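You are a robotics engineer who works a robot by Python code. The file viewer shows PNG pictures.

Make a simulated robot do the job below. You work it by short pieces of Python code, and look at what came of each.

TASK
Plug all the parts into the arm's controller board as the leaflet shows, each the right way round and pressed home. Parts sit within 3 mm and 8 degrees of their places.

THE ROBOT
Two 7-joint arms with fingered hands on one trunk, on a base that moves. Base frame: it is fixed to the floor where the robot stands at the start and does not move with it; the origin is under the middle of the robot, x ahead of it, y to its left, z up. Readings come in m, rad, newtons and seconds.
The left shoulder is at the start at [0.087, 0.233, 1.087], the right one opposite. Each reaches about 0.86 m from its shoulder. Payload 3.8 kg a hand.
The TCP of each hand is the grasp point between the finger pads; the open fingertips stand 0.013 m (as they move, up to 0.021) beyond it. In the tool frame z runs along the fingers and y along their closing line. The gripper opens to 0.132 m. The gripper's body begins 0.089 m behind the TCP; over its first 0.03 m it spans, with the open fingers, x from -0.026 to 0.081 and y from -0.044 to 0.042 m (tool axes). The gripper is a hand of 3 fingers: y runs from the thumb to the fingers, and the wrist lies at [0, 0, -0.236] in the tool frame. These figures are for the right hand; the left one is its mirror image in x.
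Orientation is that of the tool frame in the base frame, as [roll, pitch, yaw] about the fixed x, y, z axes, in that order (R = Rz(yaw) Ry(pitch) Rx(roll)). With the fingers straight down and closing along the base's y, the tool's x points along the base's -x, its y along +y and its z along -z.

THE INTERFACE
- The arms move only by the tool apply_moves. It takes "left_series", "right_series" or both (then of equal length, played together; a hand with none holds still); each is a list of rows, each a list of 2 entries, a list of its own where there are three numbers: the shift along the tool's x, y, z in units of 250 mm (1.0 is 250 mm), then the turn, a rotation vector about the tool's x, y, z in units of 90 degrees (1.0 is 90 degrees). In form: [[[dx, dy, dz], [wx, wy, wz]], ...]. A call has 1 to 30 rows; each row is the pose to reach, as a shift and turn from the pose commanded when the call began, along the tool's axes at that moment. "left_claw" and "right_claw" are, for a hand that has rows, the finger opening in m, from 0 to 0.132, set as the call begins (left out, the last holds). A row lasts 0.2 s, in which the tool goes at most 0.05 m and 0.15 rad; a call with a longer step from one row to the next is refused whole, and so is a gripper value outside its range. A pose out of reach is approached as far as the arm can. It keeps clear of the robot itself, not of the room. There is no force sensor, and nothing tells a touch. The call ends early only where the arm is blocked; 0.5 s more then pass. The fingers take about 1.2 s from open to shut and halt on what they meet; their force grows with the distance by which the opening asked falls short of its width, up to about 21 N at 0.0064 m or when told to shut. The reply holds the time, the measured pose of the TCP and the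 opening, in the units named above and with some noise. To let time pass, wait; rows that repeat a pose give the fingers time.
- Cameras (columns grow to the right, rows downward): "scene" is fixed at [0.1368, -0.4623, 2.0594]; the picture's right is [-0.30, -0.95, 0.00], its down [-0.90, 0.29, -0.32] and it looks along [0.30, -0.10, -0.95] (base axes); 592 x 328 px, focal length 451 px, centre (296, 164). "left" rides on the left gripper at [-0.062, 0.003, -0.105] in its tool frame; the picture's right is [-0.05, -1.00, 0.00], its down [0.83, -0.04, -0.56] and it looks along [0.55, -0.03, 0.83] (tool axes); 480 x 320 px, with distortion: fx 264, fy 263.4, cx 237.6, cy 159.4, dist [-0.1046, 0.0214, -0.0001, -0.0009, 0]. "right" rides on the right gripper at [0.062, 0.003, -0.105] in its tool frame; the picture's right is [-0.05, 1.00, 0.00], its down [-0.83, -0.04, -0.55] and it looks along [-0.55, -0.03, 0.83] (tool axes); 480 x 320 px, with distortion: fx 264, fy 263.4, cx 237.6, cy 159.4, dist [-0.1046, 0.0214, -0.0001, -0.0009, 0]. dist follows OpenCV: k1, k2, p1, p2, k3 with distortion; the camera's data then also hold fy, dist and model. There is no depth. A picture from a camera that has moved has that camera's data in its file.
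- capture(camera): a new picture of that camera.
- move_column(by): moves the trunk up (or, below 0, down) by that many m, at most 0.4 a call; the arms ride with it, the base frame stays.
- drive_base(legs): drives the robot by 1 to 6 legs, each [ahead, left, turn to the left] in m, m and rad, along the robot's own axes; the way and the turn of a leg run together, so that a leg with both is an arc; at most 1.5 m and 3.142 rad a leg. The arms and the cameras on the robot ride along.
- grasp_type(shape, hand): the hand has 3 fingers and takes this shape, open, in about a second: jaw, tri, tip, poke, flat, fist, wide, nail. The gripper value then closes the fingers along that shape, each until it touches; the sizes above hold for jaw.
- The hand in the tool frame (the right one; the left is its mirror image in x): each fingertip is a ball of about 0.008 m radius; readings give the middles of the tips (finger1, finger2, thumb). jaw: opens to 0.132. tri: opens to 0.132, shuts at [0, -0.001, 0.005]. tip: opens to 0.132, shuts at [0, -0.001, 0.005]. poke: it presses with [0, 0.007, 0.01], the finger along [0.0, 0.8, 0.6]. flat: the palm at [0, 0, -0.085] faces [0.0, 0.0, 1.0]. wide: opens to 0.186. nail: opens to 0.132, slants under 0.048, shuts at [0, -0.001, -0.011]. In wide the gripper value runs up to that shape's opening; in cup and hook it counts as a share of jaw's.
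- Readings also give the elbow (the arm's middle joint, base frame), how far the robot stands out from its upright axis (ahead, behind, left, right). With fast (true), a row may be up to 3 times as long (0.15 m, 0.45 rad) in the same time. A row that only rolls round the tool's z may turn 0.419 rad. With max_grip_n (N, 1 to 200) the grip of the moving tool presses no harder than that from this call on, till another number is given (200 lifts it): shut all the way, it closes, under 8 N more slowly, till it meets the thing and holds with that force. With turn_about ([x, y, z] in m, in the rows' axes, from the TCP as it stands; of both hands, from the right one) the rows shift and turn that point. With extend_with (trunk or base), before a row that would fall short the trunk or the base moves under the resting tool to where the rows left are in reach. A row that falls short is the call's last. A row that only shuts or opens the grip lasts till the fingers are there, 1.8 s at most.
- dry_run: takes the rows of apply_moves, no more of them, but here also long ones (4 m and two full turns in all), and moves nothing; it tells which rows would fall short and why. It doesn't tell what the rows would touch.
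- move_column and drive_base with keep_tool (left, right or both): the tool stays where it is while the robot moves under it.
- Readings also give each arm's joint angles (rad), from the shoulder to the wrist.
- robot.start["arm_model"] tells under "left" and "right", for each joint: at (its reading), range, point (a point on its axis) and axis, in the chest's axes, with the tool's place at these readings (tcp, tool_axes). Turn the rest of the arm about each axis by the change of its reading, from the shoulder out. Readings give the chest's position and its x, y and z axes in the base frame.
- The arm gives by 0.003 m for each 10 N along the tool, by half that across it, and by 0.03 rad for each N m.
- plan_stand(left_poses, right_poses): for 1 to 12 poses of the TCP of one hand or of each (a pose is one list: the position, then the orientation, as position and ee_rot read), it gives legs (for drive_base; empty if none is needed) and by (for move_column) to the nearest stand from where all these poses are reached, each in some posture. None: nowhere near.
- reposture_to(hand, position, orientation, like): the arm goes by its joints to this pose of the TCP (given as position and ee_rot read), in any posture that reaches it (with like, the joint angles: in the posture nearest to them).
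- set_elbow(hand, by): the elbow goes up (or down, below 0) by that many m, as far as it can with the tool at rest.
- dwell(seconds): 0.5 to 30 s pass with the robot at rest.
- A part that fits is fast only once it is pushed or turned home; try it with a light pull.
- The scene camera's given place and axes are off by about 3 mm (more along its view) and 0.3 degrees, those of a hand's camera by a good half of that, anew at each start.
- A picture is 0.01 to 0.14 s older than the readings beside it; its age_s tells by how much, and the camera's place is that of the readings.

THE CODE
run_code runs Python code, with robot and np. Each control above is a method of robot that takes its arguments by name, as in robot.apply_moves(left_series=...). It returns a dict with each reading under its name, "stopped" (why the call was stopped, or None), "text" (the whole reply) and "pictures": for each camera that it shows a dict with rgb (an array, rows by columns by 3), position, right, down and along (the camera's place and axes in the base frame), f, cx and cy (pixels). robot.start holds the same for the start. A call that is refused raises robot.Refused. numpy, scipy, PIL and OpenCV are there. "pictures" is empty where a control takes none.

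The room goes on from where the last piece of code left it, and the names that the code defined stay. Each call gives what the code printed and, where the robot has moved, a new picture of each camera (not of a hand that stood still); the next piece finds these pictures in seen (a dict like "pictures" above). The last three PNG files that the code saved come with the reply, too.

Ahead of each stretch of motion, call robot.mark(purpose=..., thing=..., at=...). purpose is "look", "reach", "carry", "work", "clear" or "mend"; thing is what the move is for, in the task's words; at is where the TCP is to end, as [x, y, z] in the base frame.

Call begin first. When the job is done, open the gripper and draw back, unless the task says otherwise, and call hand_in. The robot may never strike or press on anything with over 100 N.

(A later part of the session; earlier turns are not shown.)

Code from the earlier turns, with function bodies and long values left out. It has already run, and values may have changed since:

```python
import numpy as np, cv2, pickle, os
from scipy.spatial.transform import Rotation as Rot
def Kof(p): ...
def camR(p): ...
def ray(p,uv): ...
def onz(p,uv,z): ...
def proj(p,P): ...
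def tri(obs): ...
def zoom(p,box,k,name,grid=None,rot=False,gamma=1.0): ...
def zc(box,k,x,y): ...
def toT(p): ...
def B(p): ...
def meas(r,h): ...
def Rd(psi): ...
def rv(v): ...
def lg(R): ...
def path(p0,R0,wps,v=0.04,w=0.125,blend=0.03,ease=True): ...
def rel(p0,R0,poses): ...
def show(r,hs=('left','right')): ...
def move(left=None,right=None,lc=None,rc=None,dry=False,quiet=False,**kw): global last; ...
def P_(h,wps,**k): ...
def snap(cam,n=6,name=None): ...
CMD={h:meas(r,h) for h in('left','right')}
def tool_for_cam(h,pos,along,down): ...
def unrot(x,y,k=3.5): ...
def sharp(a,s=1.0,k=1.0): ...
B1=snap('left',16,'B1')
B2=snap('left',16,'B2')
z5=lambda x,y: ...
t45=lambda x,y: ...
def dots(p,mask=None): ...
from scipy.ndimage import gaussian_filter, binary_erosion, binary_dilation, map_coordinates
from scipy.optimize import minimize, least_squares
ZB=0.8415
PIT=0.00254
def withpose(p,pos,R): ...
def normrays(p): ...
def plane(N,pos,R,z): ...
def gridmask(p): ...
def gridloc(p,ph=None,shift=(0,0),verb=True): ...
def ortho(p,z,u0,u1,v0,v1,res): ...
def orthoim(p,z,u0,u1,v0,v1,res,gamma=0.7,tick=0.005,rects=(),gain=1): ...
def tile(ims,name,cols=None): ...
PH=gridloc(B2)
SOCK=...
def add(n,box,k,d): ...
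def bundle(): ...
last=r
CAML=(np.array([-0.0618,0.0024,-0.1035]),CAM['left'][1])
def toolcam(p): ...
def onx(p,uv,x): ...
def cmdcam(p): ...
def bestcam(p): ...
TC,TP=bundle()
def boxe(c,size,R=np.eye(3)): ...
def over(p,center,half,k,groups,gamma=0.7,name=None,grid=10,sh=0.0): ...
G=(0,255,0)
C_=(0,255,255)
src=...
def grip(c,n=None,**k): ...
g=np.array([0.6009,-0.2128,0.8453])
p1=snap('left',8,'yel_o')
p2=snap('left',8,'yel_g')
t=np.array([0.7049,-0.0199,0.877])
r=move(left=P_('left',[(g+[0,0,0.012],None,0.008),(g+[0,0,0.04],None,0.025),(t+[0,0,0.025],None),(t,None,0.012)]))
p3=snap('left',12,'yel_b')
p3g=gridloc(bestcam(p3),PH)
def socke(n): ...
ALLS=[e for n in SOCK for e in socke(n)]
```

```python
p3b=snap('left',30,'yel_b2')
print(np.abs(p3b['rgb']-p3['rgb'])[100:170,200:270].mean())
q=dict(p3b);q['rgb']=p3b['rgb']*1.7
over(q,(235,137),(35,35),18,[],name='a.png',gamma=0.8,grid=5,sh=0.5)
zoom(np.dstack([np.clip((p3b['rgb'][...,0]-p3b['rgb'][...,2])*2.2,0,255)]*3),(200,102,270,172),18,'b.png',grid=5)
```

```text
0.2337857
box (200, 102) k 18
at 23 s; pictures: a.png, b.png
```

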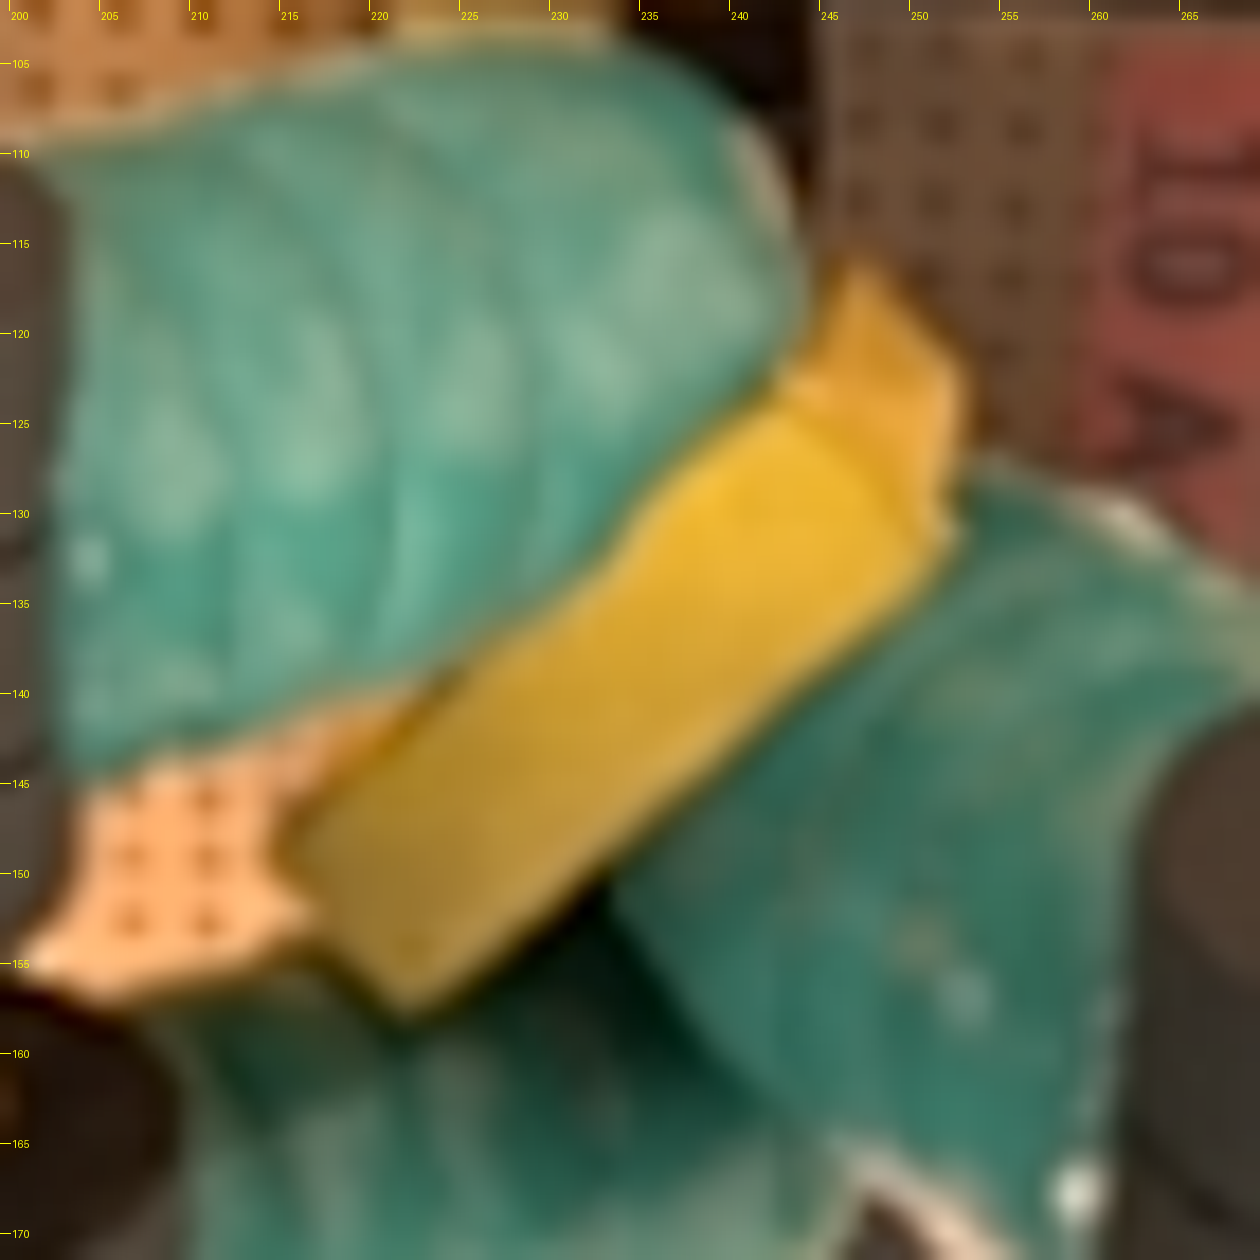

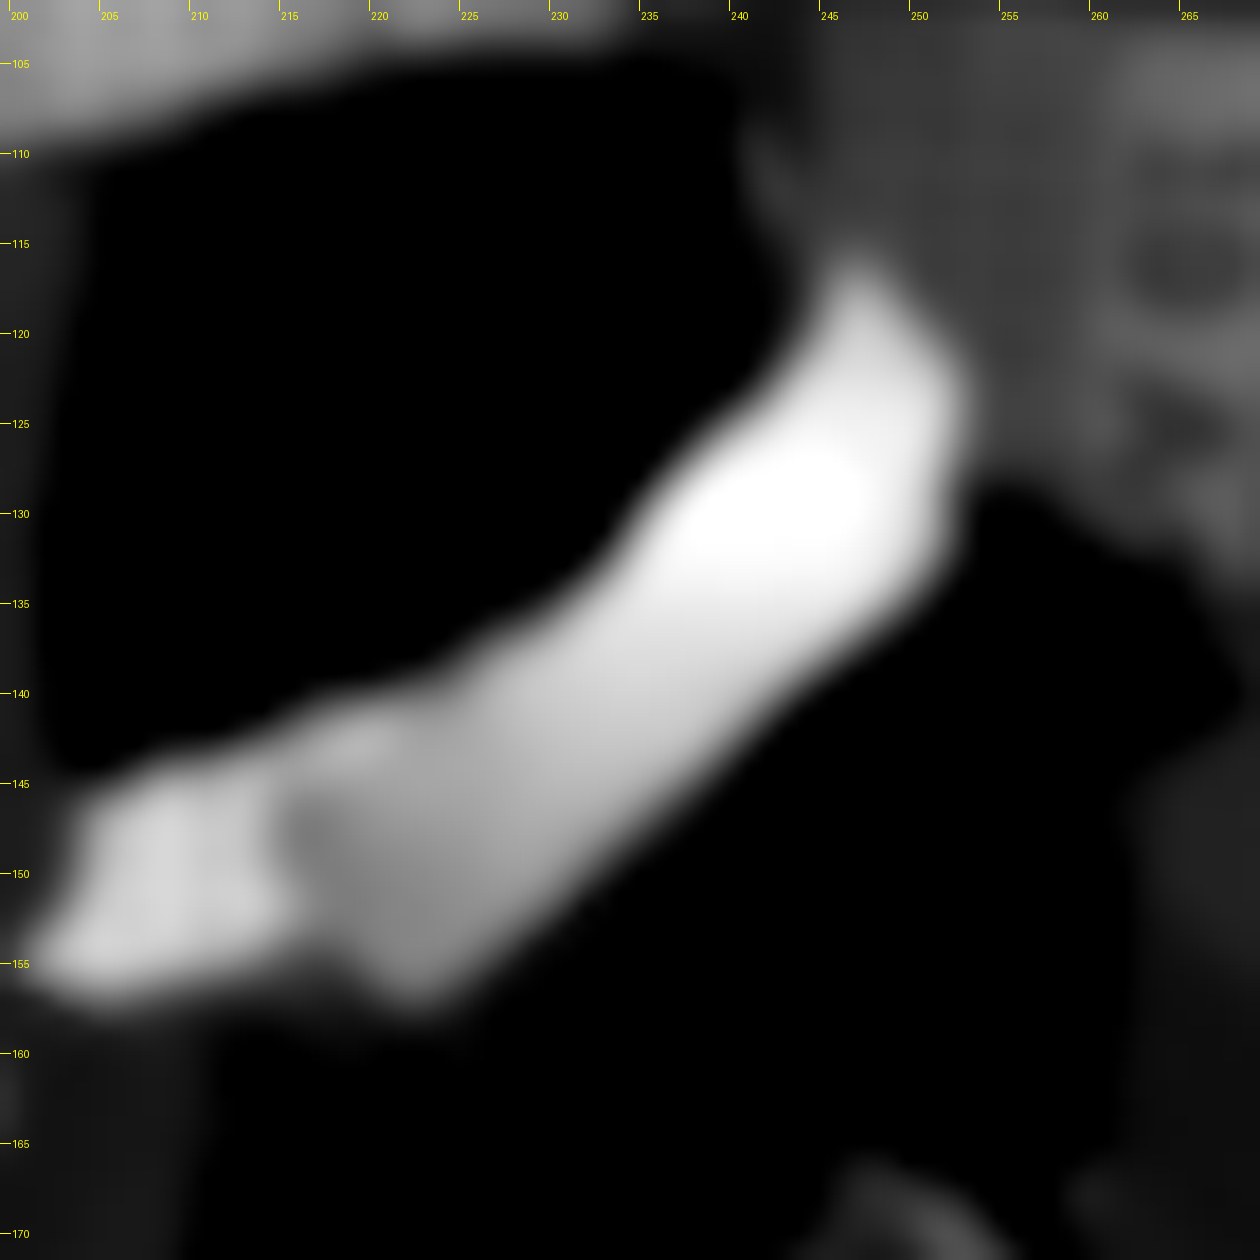

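```python
def pnp(p,M,uv,c0,R0,sig=0.3,pri=(3e-3,0.3),verb=True):
    M=np.array(M,float);uv=np.array(uv,float)
    f=lambda x:np.r_[((proj(p,M@(rv(x[3:])@R0).T+c0+x[:3])-uv)/sig).ravel(),x[:3]/pri[0],x[3:]/pri[1]]
    o=least_squares(f,np.zeros(6),x_scale=[1e-3]*3+[.02]*3);C=np.linalg.inv(o.jac.T@o.jac)
    if verb:print('res px',np.round(o.fun[:-6]*sig,1),'sd mm',np.round(np.sqrt(np.diag(C))[:3]*1e3,2),'sd deg',np.round(np.degrees(np.sqrt(np.diag(C))[3:]),1))
    return c0+o.x[:3],rv(o.x[3:])@R0,C
# pre-grip picture: localize on the fuse and tray
q=bestcam(p1);q=withpose(q,q['position']+[0.0001,0.0005,-0.0016],camR(q))
z9=lambda x,y:zc((167,83),9,x,y)
top=[onz(q,z9(*xy),0.8433) for xy in((589,390),(714,393),(692,721),(573,715))];print(np.round(np.array(top)*1000,1))
bot=[onz(q,z9(*xy),0.8313) for xy in((606,292),(700,295))];print(np.round(np.array(bot)*1000,1))
hol=[onz(q,z9(*xy),0.823) for xy in((603,216),(710,219))];print(np.round(np.array(hol)*1000,1))
# model: x across (+u), y along (+v)
FM=np.array([[-3,9.5,0],[3,9.5,0],[3,-9.5,0],[-3,-9.5,0],[-2.45,9.2,-12],[2.45,9.2,-12]])/1e3
z18=lambda x,y:zc((200,102),18,x,y)
uv=[z18(*xy) for xy in((775,402),(958,545),(410,1022),(266,860),(858,248),(972,378))]
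c,Rf,Cv=pnp(p3g,FM,uv,np.array([0.705,-0.016,0.874]),rv([0,0,-0.75]))
print(c,Rf,Rot.from_matrix(Rf).as_euler('xyz',degrees=True))
tip=Rf@[0,0,-0.019];J=np.c_[np.eye(3),-np.array([[0,-tip[2],tip[1]],[tip[2],0,-tip[0]],[-tip[1],tip[0],0]])];print('tip',c+tip,np.sqrt(np.diag(J@Cv@J.T)))
def toolof(p):
    R=camR(p)@CAML[1].T;return p['position']-R@CAML[0],R
tt,Rt=toolof(p3g);print('tool',tt)
for t_ in last['left_fingertips']:print('tip in fuse frame',Rf.T@(tt+Rt@t_-c)*1000)
q=dict(p3g);q['rgb']=p3b['rgb']*1.7
over(q,(235,137),(35,35),14,[(G,boxe(c,(.006,.019,.003),Rf)+boxe(c,(.0049,.0184,.012),Rf)[4:])],name='a.png',gamma=0.8,grid=5)
```

```text
[[ 599.  -202.4  843.3]
 [ 605.  -202.2  843.3]
 [ 605.2 -221.6  843.3]
 [ 598.9 -221.5  843.3]]
[[ 599.6 -202.5  831.3]
 [ 604.6 -202.4  831.3]]
[[ 599.3 -201.6  823. ]
 [ 605.3 -201.5  823. ]]
res px [ 0.2 -0.8 -0.2  0.9  0.8 -0.3 -0.5 -0.  -0.6  0.1  0.3  0.1] sd mm [0.07 0.32 0.6 ] sd deg [0.7 0.6 0.4]
[ 0.703  -0.0155  0.8771] [[ 0.7378  0.6568 -0.1556]
 [-0.6535  0.7528  0.0791]
 [ 0.1691  0.0433  0.9846]] [  2.5197  -9.7347 -41.5289]
tip [ 0.706  -0.017   0.8584] [0.0002 0.0004 0.0006]
tool [ 0.7048 -0.0189  0.876 ]
tip in fuse frame [-8.9817  3.8341 -5.2611]
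tip in fuse frame [  9.0727 -11.9035  -4.8497]
tip in fuse frame [ 7.9446  3.6978 -5.0112]
box (200, 102) k 14
at 23 s; pictures: a.png
```

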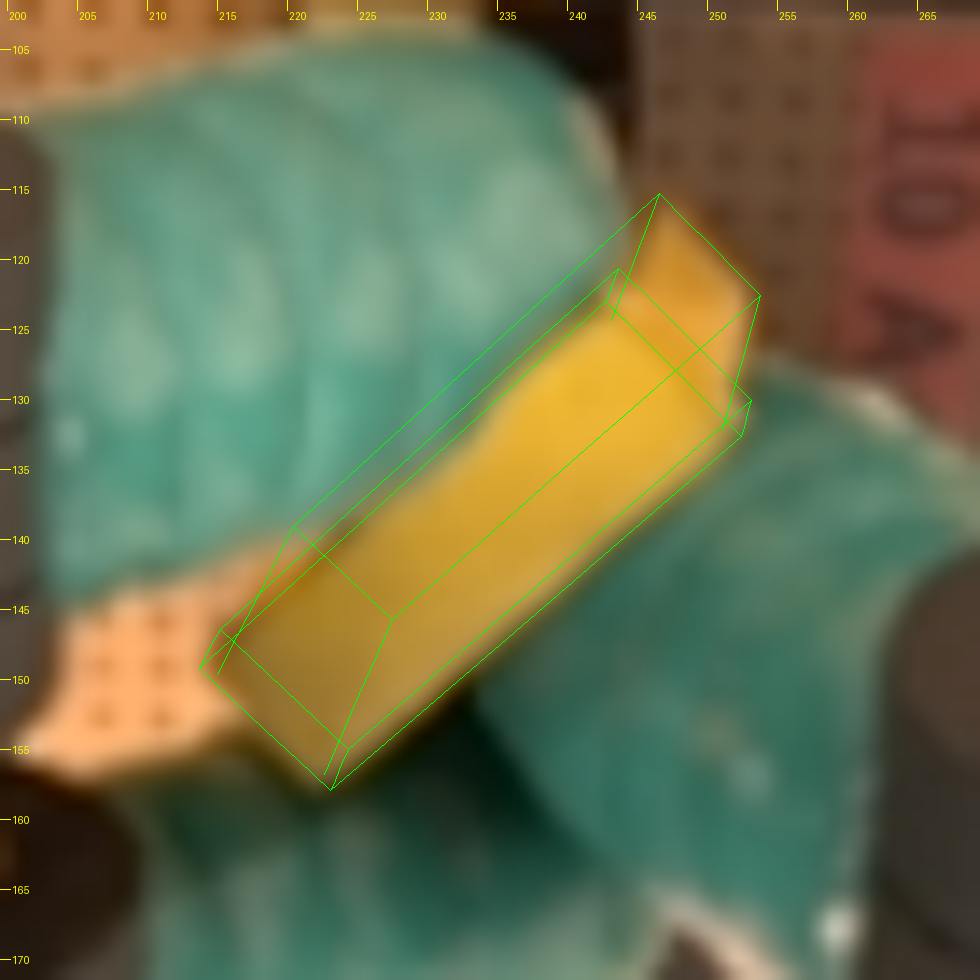

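```python
FM=np.array([[-3.07,9.6,0],[3.07,9.6,0],[3.07,-9.6,0],[-3.07,-9.6,0],[-2.5,9.45,-12],[2.5,9.45,-12]])/1e3
c,Rf,Cv=pnp(p3g,FM,uv,np.array([0.705,-0.016,0.874]),rv([0,0,-0.75]))
HOLD=(Rt.T@(c-tt),Rt.T@Rf);print(HOLD[0],Rot.from_matrix(Rf).as_euler('xyz',degrees=True))
def tool_for_part(c,Rp,hold=None):
    h=hold or HOLD;R=Rp@h[1].T;return np.array(c)-R@h[0],R
Rz=lambda a:rv([0,0,np.radians(a)])
tt2,Rt2=tool_for_part([0.7059,-0.0199,0.874],Rz(180));print(tt2,Rt2)
c0,R0_=CMD['left']
Rm=R0_@rv(0.5*lg(R0_.T@Rt2))
pl=P_('left',[(c0+[0,0,0.018],None,0.015),(tt2+[0,0,0.02],Rm),(tt2+[0,0,0.02],Rt2),(tt2+[0,0,0.001],None,0.012)])
print(np.degrees(lg(Rt2@R0_.T)))
r=move(left=pl,dry=True)
```

```text
res px [ 0.2 -0.8 -0.2  1.   0.9 -0.3 -0.6 -0.1 -0.6  0.   0.3  0.1] sd mm [0.07 0.33 0.61] sd deg [0.7 0.6 0.4]
[-0.0026  0.0018  0.0004] [  2.0828  -9.5377 -41.6271]
[ 0.7029 -0.0191  0.8739] [[-0.6525  0.7394  0.1656]
 [ 0.7531  0.657   0.0341]
 [-0.0835  0.147  -0.9856]]
[  12.4284   -1.9634 -138.3224]
24 rows; every row is in reach
left fingertips at the last pose, as now bent (base frame): [[0.684, -0.211, 0.872], [0.67, -0.191, 0.872], [0.667, -0.206, 0.872]]
at 23 s; pictures: scene
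```

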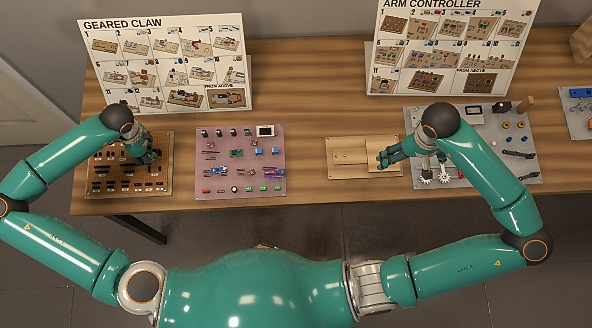

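```python
robot.mark(purpose='mend',thing='yellow fuse',at=B(tt2))
r=move(left=pl);print(r['left_fingertips'])
p4=snap('left',20,'yel_b3')
p4g=gridloc(bestcam(p4),PH)
tt,Rt=toolof(p4g);print('tool',tt,'cmd',CMD['left'][0],np.degrees(lg(Rt@CMD['left'][1].T)))
c,Rf=tt+Rt@HOLD[0],Rt@HOLD[1];print('fuse',c,Rot.from_matrix(Rf).as_euler('xyz',degrees=True))
q=dict(p4g);q['rgb']=p4['rgb']*1.3
over(q,(238,130),(75,65),9,[(C_,ALLS),(G,boxe(c,(.00615,.0192,.003),Rf)[:4]+boxe(c,(.005,.0189,.012),Rf)[4:8])],name='a.png')
```

```text
t 27.6 stopped None chest [0.1862, -0.3906, 1.0736]
left T [ 0.7025 -0.0178  0.8756] err mm [-0.4  1.3  0.7] rot err deg [ 0.25 -0.06  0.4 ] open 0.0 q [2.005, 1.663, -1.524, 2.173, -1.559, 1.314, -1.45]
[[-0.0124, 0.0052, 0.0034], [0.0119, 0.0021, 0.0027], [0.0006, -0.0074, 0.0032]]
grid: n 23274 score 1.01 shift at board mm [-0.95  1.3  -1.2 ] rot deg [0.13 0.03 0.25]
tool [ 0.7019 -0.0175  0.8747] cmd [ 0.7029 -0.0191  0.8749] [0.1715 0.063  0.3464]
fuse [ 0.7049 -0.0182  0.8748] [  -0.1717   -0.0625 -179.6535]
box (163, 65) k 9
at 28 s; pictures: scene, left, a.png
```

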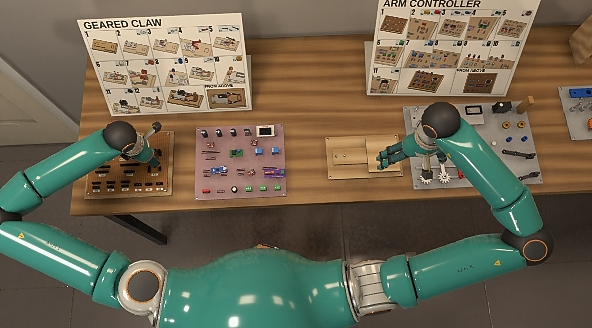

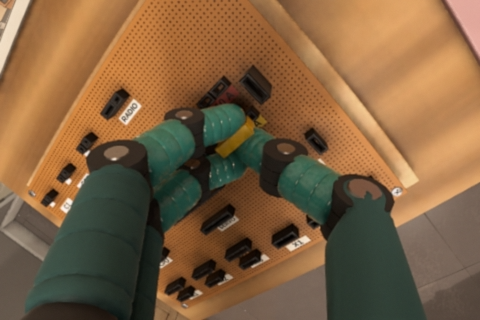

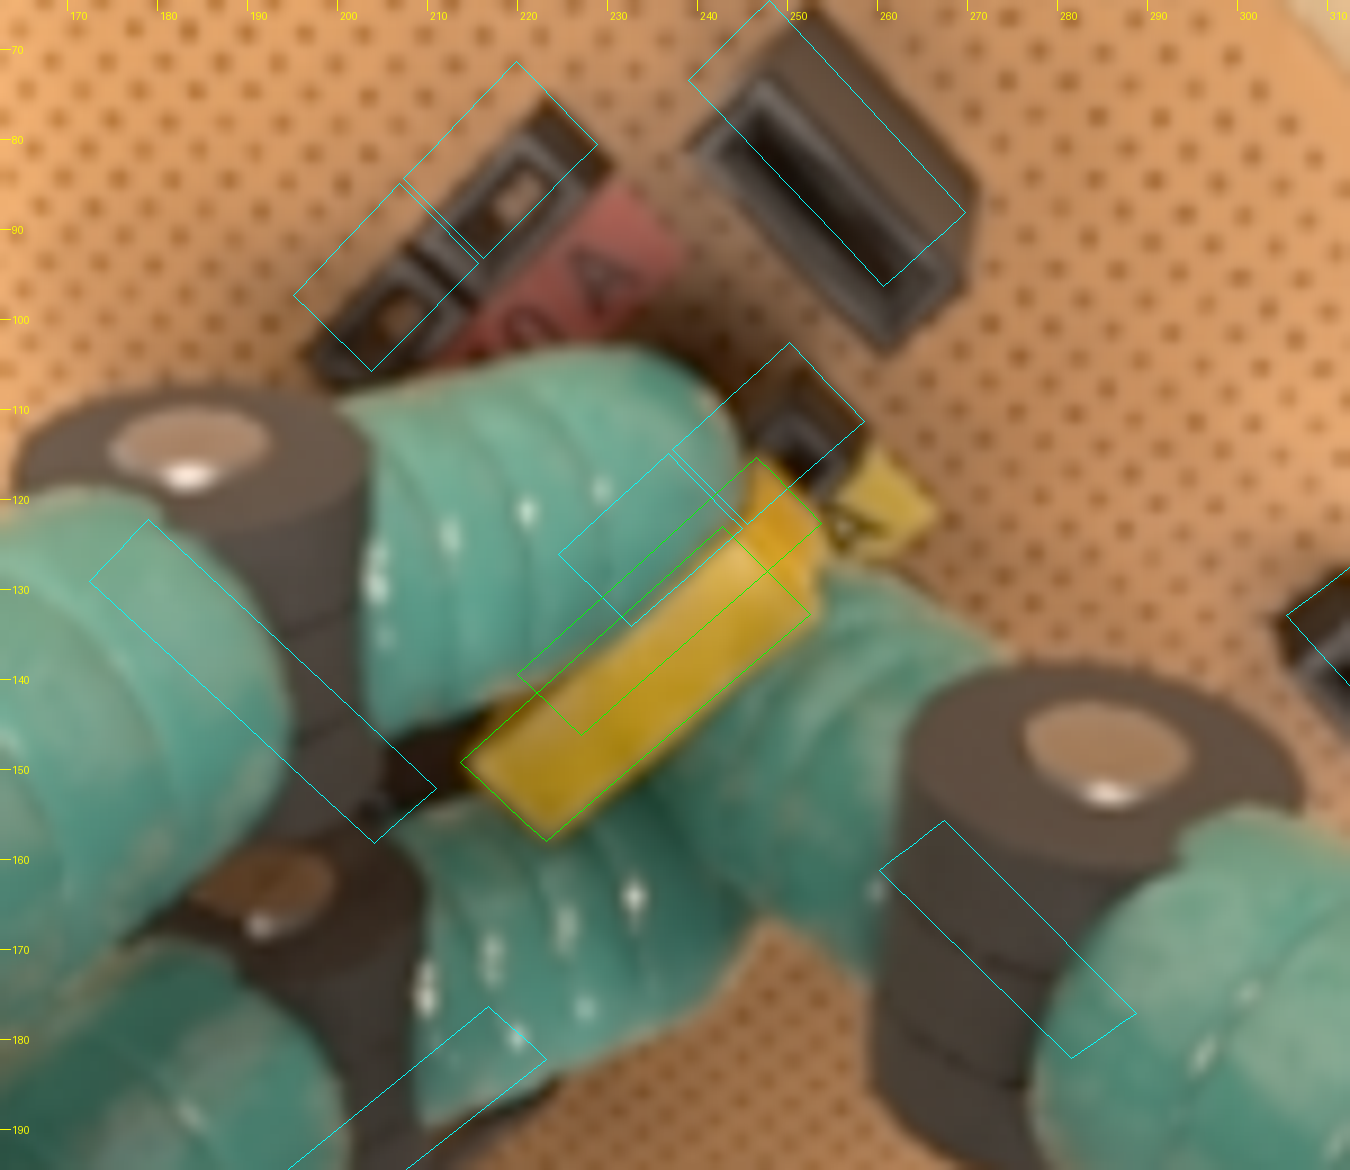

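```python
def sockpts():
    P=[]
    for n in SOCK:
        z=0.8643 if n=='oled' else 0.850
        for (u,v,a,b) in SOCK[n]:
            for e0,e1 in boxe(np.array([u/1e3,v/1e3,z]),((a-1.2)/1e3,(b-1.2)/1e3,z-ZB))[:4]:
                L=max(2,int(np.linalg.norm(e1-e0)/0.001));P+=list(np.linspace(e0,e1,L))
                Q=np.linspace(e0,e1,L);Q[:,2]=ZB;P+=list(Q)
    return np.array(P)
SP=sockpts()
def boardish(p):
    a=gaussian_filter(p['rgb'].astype(np.float32),(0.5,0.5,0))+1
    return np.clip(((a[...,0]-a[...,2])-25)/25,0,1)*((a[...,1]/a[...,0])<0.76)
def loc(p,verb=True):
    q=gridloc(bestcam(p),PH,verb=False);bm=boardish(p);res=[]
    for i in(-1,0,1):
        for j in(-1,0,1):
            d=np.array([i*PIT,j*PIT,0]);uv=proj(q,SP-d);dep=(SP-q['position'])@q['along']
            ok=(uv[:,0]>1)&(uv[:,0]<478)&(uv[:,1]>1)&(uv[:,1]<318)&(dep>0.02)
            res.append((map_coordinates(bm,[uv[ok,1],uv[ok,0]],order=1).mean(),i,j))
    res.sort();_,i,j=res[0]
    q=withpose(q,q['position']+[i*PIT,j*PIT,0],camR(q));tt,Rt=toolof(q)
    if verb:print('cell',i,j,'cost %.3f next %.3f'%(res[0][0],res[1][0]),'| tool-cmd mm',np.round((tt-p['cmd'][0])*1e3,2),'deg',np.round(np.degrees(lg(Rt@p['cmd'][1].T)),2))
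    return q
GL=[loc(p) for p in(B1,B2,p3,p4)];p4g=GL[-1]
tt,Rt=toolof(p4g)
c,Rf=tt+Rt@HOLD[0],Rt@HOLD[1];print('fuse',c,Rot.from_matrix(Rf).as_euler('xyz',degrees=True))
q=dict(p4g);q['rgb']=p4['rgb']*1.3
over(q,(238,125),(55,50),10,[(C_,ALLS),(G,boxe(c,(.00615,.0192,.003),Rf)[:4]+boxe(c,(.005,.0189,.012),Rf)[4:8])],name='a.png')
```

```text
cell 0 0 cost 0.145 next 0.278 | tool-cmd mm [-0.2   0.3  -0.29] deg [0.01 0.01 0.06]
cell 0 0 cost 0.221 next 0.285 | tool-cmd mm [ 0.68  0.07 -0.22] deg [0.1  0.02 0.13]
cell 0 0 cost 0.112 next 0.181 | tool-cmd mm [-0.12  0.99 -0.98] deg [ 0.07 -0.07 -0.18]
cell 1 -1 cost 0.135 next 0.169 | tool-cmd mm [ 1.59 -0.86 -0.23] deg [0.17 0.06 0.35]
fuse [ 0.7075 -0.0207  0.8748] [  -0.1717   -0.0625 -179.6535]
box (183, 75) k 10
at 28 s; pictures: a.png
```

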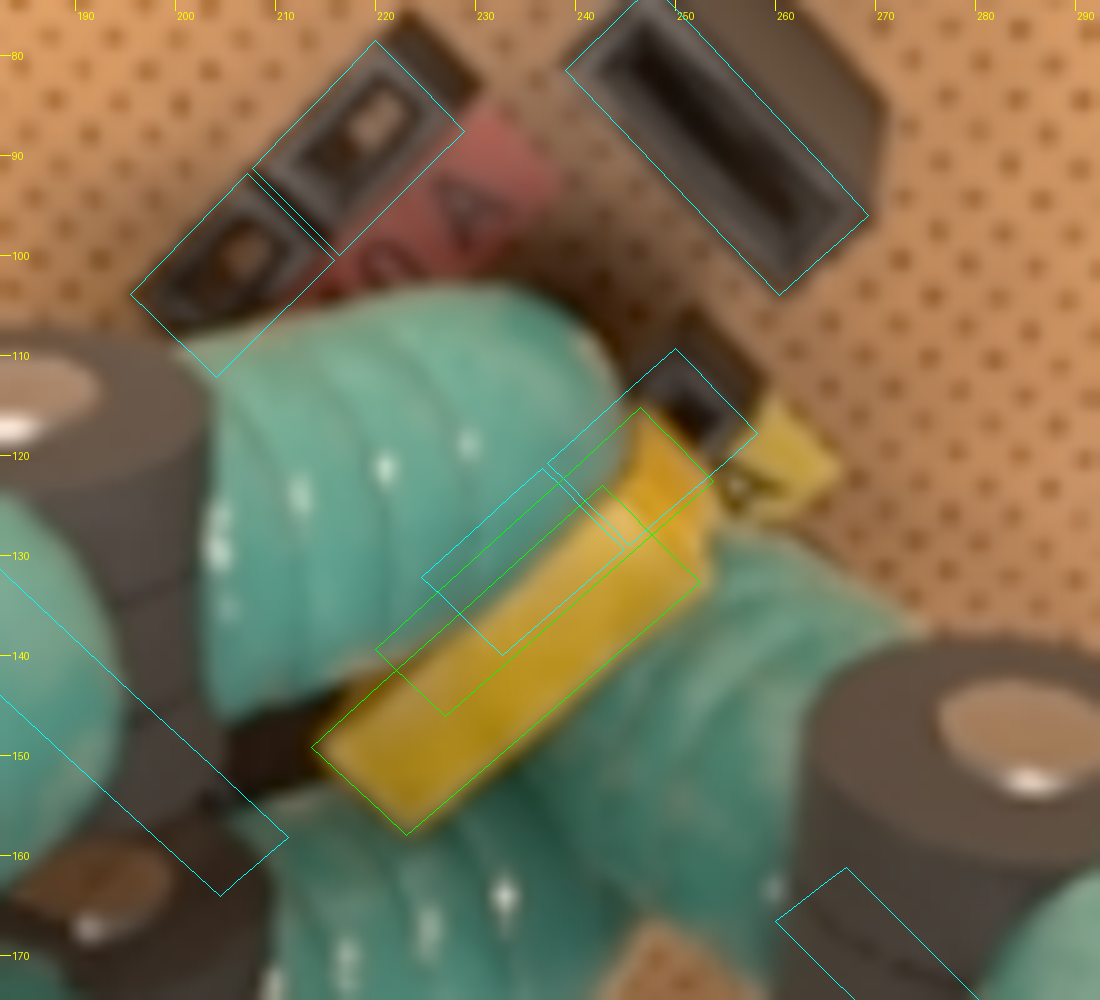

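```python
def partpose(pg):
    tt,Rt=toolof(pg);return tt+Rt@HOLD[0],Rt@HOLD[1]
def correct(pg,c_t,R_t):
    """commanded pose that brings the held part from where the picture shows it to the target"""
    c,Rf=partpose(pg);dR=R_t@Rf.T;p0,R0=CMD['left']
    return np.array(c_t)+dR@(toolof(pg)[0]-c)+(p0-toolof(pg)[0]),dR@R0
def report(pg):
    c,Rf=partpose(pg);print('part',np.round(c*1e3,2),np.round(Rot.from_matrix(Rf).as_euler('xyz',degrees=True),1));return c,Rf
robot.mark(purpose='carry',thing='yellow fuse',at=B([0.7013,-0.0183,0.865]))
t5=correct(p4g,[0.7059,-0.0199,0.870],Rz(180))
r=move(left=P_('left',[t5],v=0.003))
p5=snap('left',12,'yel_b4');p5g=loc(p5);c,Rf=report(p5g)
def fuse_e(c,Rf):return boxe(c,(.00615,.0192,.003),Rf)[:4]+boxe(c,(.005,.0189,.012),Rf)[4:8]
over(p5g,(238,125),(45,40),10,[(C_,ALLS),(G,fuse_e(c,Rf))],name='a.png',gamma=0.6)
```

```text
t 28.6 stopped None chest [0.1862, -0.3907, 1.0736]
left T [ 0.7018 -0.0172  0.8703] err mm [0.5 1.1 0.1] rot err deg [0.34 0.01 0.17] open 0.0 q [1.991, 1.663, -1.525, 2.178, -1.569, 1.302, -1.456]
cell 1 -1 cost 0.130 next 0.163 | tool-cmd mm [ 2.22 -1.59 -0.46] deg [0.35 0.1  0.19]
part [706.54 -20.64 869.76] [ -0.2  -0.  179.8]
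box (193, 85) k 10
at 29 s; pictures: scene, left, a.png
```

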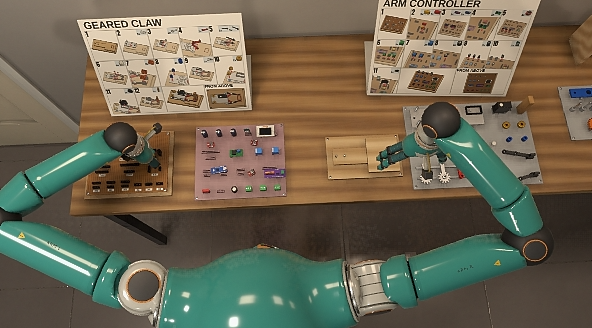

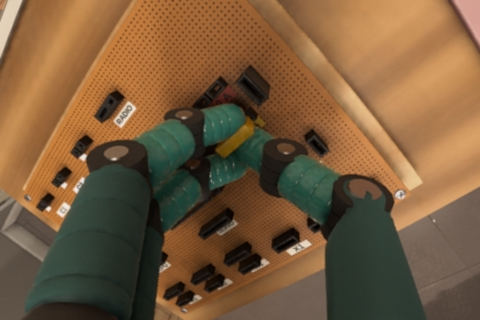

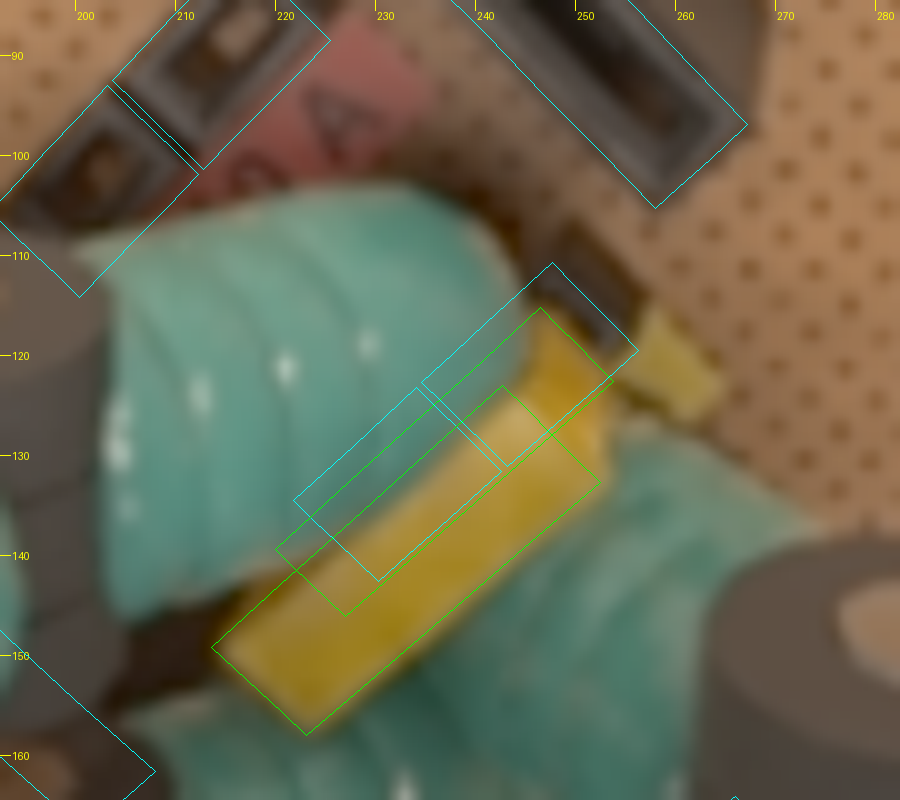

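```python
t5=correct(p5g,[0.7059,-0.0199,0.869],Rz(180))
r=move(left=P_('left',[t5,(t5[0]+[0,0,-0.005],None)],v=0.0025));print(r['left_fingertips'])
p6=snap('left',12,'yel_b5');p6g=loc(p6);c,Rf=report(p6g)
over(p6g,(238,125),(45,40),10,[(C_,ALLS),(G,fuse_e(c,Rf))],name='a.png',gamma=0.6)
```

```text
t 29.9 stopped None chest [0.1847, -0.3905, 1.0748]
left T [ 0.7009 -0.0186  0.8674] err mm [ 0.3 -1.   3. ] rot err deg [ 0.14 -0.04 -0.  ] open 0.0 q [1.981, 1.67, -1.527, 2.18, -1.573, 1.286, -1.459]
[[-0.0124, 0.0052, 0.0034], [0.0113, -0.0002, 0.0032], [0.0006, -0.0074, 0.0032]]
cell 1 0 cost 0.115 next 0.147 | tool-cmd mm [ 1.51 -1.43  2.31] deg [0.11 0.03 0.07]
part [705.19 -19.74 866.78] [  0.2   0.1 179.9]
box (193, 85) k 10
at 30 s; pictures: scene, a.png
```

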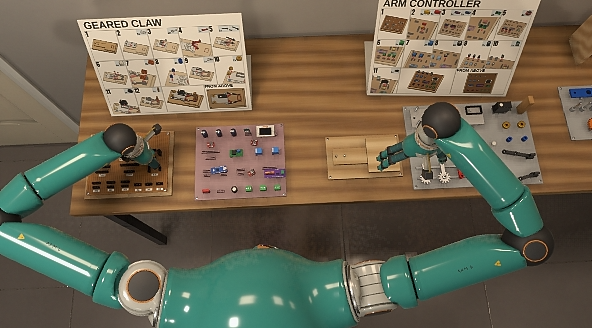

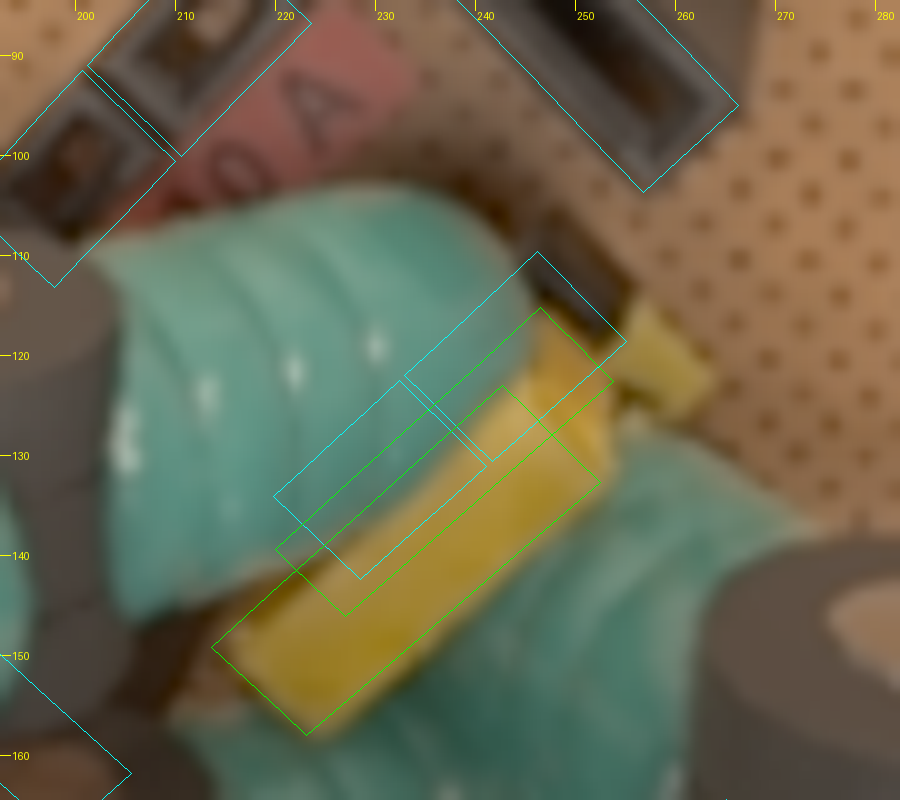

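```python
robot.mark(purpose='clear',thing='yellow fuse',at=B(CMD['left'][0]+[0,0,0.003]))
p0,R0_=CMD['left']
r=move(left=[(p0+[0.0005,0,0.003],R0_)]*2,quiet=True)
r=grip(0.009)
p7=snap('left',12,'yel_b6');p7g=loc(p7);c,Rf=report(p7g)
over(p7g,(238,130),(45,40),12,[(C_,ALLS),(G,fuse_e(np.array([.7059,-.0199,.867]),np.eye(3)))],name='a.png',gamma=0.6)
```

```text
t 31.7 stopped None chest [0.1849, -0.3905, 1.0748]
left T [ 0.7006 -0.018   0.8685] err mm [-0.6 -0.5  1.1] rot err deg [0.02 0.01 0.1 ] open 0.0081 q [1.983, 1.669, -1.525, 2.178, -1.569, 1.29, -1.459]
tips [[-0.0124, 0.0097, 0.0037], [0.0125, 0.0023, 0.0005], [0.0002, -0.0112, 0.0033]]
cell 1 -1 cost 0.120 next 0.156 | tool-cmd mm [ 1.25 -2.09 -0.08] deg [0.06 0.13 0.07]
part [705.42 -20.4  867.38] [  0.3  -0.  179.9]
box (193, 90) k 12
at 32 s; pictures: scene, left, a.png
```

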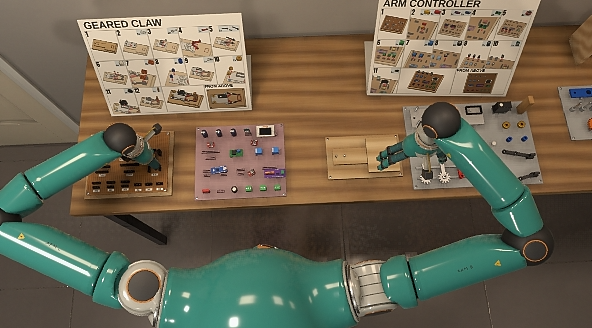

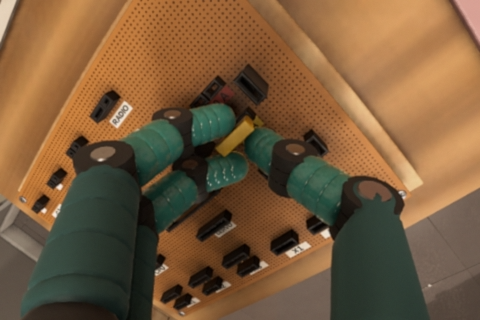

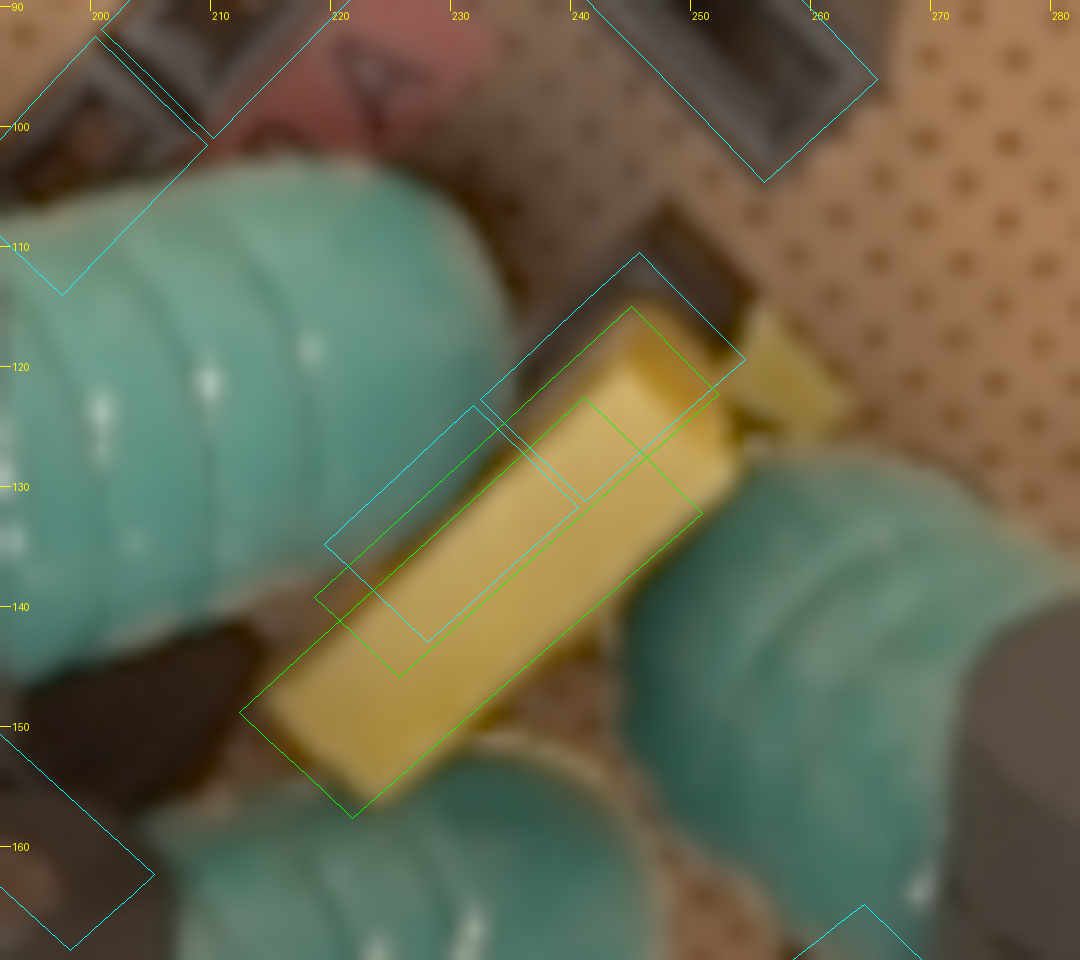

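```python
z12=lambda x,y:zc((193,90),12,x,y)
uv=[z12(*xy) for xy in((626,360),(750,470),(378,810),(262,705),(640,296),(730,378))]
c,Rf,Cv=pnp(p7g,FM,uv,np.array([0.7059,-0.020,0.867]),Rz(180))
print(c,Rot.from_matrix(Rz(180).T@Rf).as_euler('xyz',degrees=True),'bottom',c+Rf@[0,0,-.012],'blade tips',c+Rf@[0,0,-.019])
tt,Rt=toolof(p7g)
for t_ in last['left_fingertips']:print('tip',(tt+Rt@t_)*1000)
```

```text
res px [ 0.1 -0.3 -0.3  0.4  0.2  0.1  0.1 -0.1  0.1 -0.3 -0.1  0.2] sd mm [0.14 0.25 0.61] sd deg [0.6 0.6 0.4]
[ 0.7061 -0.0225  0.8689] [-7.421  0.458 -0.055] bottom [ 0.7062 -0.0209  0.857 ] blade tips [ 0.7062 -0.02    0.85  ]
tip [718.259  -22.5215 866.1317]
tip [696.0382  -8.6925 866.0584]
tip [694.5057 -26.7451 862.4344]
at 32 s; pictures: none, as the robot has not moved
```

```python
p0,R0_=CMD['left']
robot.mark(purpose='work',thing='yellow fuse',at=B(p0+[-0.0122,0.0025,0.001]))
r=move(left=P_('left',[(p0+[0,0,0.016],None),(p0+[-0.0122,0.0003,0.016],None),(p0+[-0.0122,0.0003,0.0135],None)],v=0.009));print(r['left_fingertips'])
p8=snap('left',12,'yel_b7');p8g=loc(p8)
def tips(pg):
    tt,Rt=toolof(pg);T=np.array([tt+Rt@t_ for t_ in pg['read']['left_fingertips']]);print('tips',np.round(T*1000,1).tolist());return T
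tips(p8g)
over(p8g,c,(45,40),12,[(C_,ALLS),(G,fuse_e(c,Rf))],name='a.png',gamma=0.6)
```

```text
t 33.1 stopped None chest [0.1856, -0.3907, 1.0741]
left T [ 0.6886 -0.0151  0.8823] err mm [-0.4  2.2  1.4] rot err deg [ 0.02  0.01 -0.07] open 0.0087 q [1.997, 1.709, -1.499, 2.22, -1.543, 1.318, -1.457]
[[-0.0128, 0.0115, 0.0056], [0.0119, 0.0127, 0.0055], [0.0002, -0.0135, 0.004]]
cell 1 -1 cost 0.125 next 0.164 | tool-cmd mm [ 1.69 -0.94 -0.65] deg [ 0.02  0.11 -0.01]
tips [[708.4, -20.2, 877.5], [693.2, -0.7, 875.6], [681.1, -26.8, 874.4]]
box (177, 69) k 12
at 33 s; pictures: scene, left, a.png
```

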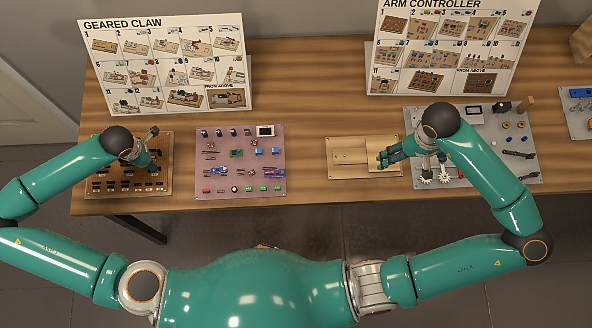

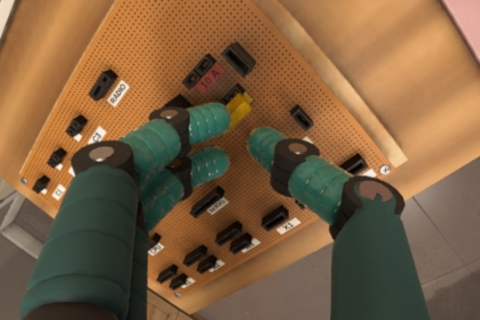

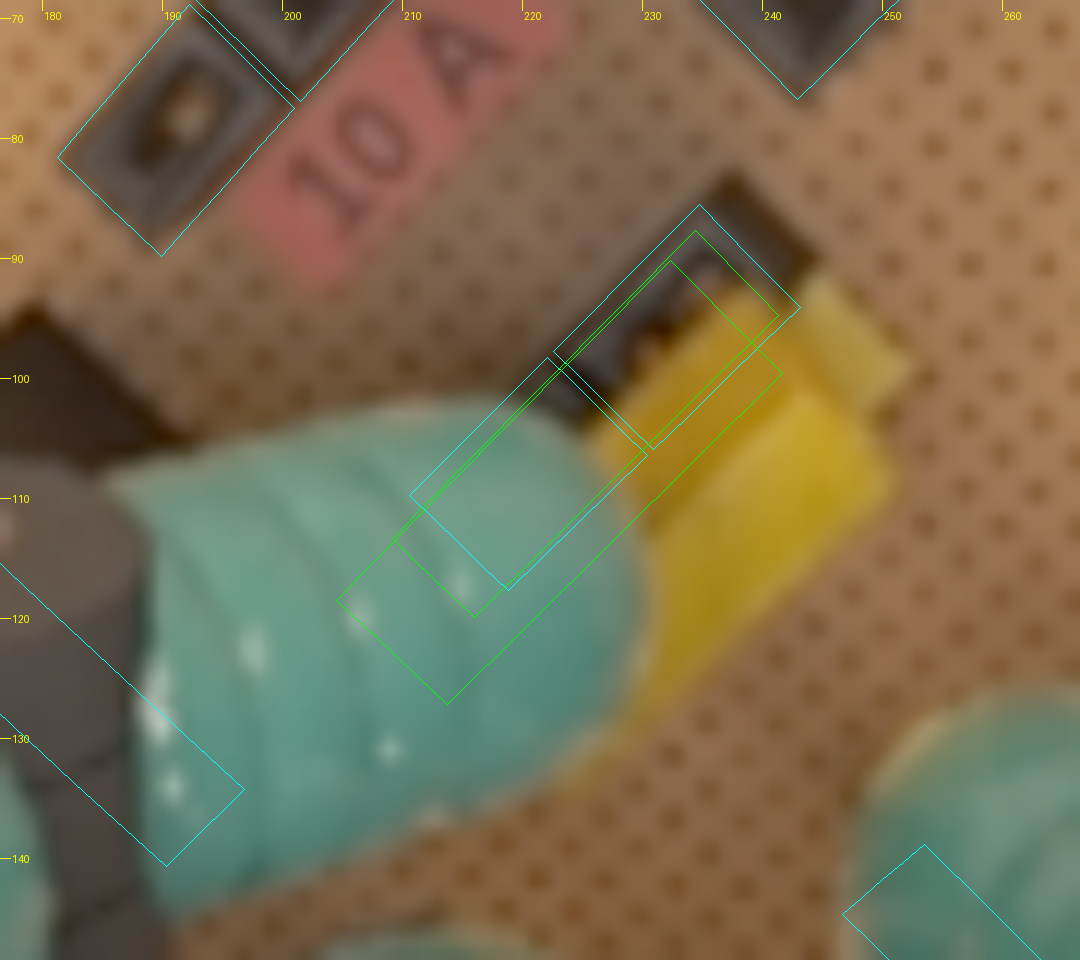

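```python
def fitlines(p,pts,lines,c0,R0,pri=(3e-3,0.4),sig=0.3,extra=None):
    """pts: (model point, uv); lines: (model a, model b, uv on that edge)"""
    def f(x):
        R=rv(x[3:])@R0;c=c0+x[:3];o=[]
        for m,uv in pts:o+=list((proj(p,c+R@m)-uv)/sig)
        for a,b,uv in lines:
            L=proj(p,c+np.linspace(a,b,9)@R.T);i=min(np.argmin(np.linalg.norm((L[:-1]+L[1:])/2-uv,axis=1)),7)
            d=L[i+1]-L[i];d/=np.linalg.norm(d);e=np.array(uv)-L[i];o.append((d[0]*e[1]-d[1]*e[0])/sig)
        if extra is not None:o+=list(extra(c,R))
        return np.r_[o,x[:3]/pri[0],x[3:]/pri[1]]
    o=least_squares(f,np.zeros(6),x_scale=[1e-3]*3+[.02]*3);C=np.linalg.inv(o.jac.T@o.jac)
    print('res',np.round(o.fun[:-6]*sig,1),'sd mm',np.round(np.sqrt(np.diag(C))[:3]*1e3,2),'deg',np.round(np.degrees(np.sqrt(np.diag(C))[3:]),1))
    return c0+o.x[:3],rv(o.x[3:])@R0
z12=lambda x,y:np.array(zc((177,69),12,x,y))
c8,R8=fitlines(p8g,[(FM[0],z12(795,383)),(FM[1],z12(899,478)),(FM[4],z12(728,290))],[(FM[1],FM[2],z12(565,798)),(FM[4],FM[4]*[1,-1,1],z12(588,432)),(FM[0],FM[3],z12(655,530))],np.array([.700,-.02,.868]),Rz(180),
   extra=lambda c,R:((c+R@[0,0,-.018])[:2]-[.7059,-.0199])/0.0008)
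print(c8,Rot.from_matrix(R8@Rz(180).T).as_euler('xyz',degrees=True),'bottom',c8+R8@[0,0,-.012],'19 below',c8+R8@[0,0,-.019])
over(p8g,c,(45,40),12,[(C_,ALLS),(G,fuse_e(c8,R8))],name='a.png',gamma=0.6)
```

```text
res [ 0.2  0.1 -0.2  0.1  0.1 -0.1  0.3 -0.1 -0.3 -0.1  0.3] sd mm [0.23 0.47 1.63] deg [1.  0.8 0.6]
[ 0.6995 -0.0224  0.8682] [ 11.9552 -20.0835  -4.3423] bottom [ 0.7037 -0.0202  0.8571] 19 below [ 0.7061 -0.019   0.8507]
box (177, 69) k 12
at 33 s; pictures: a.png
```

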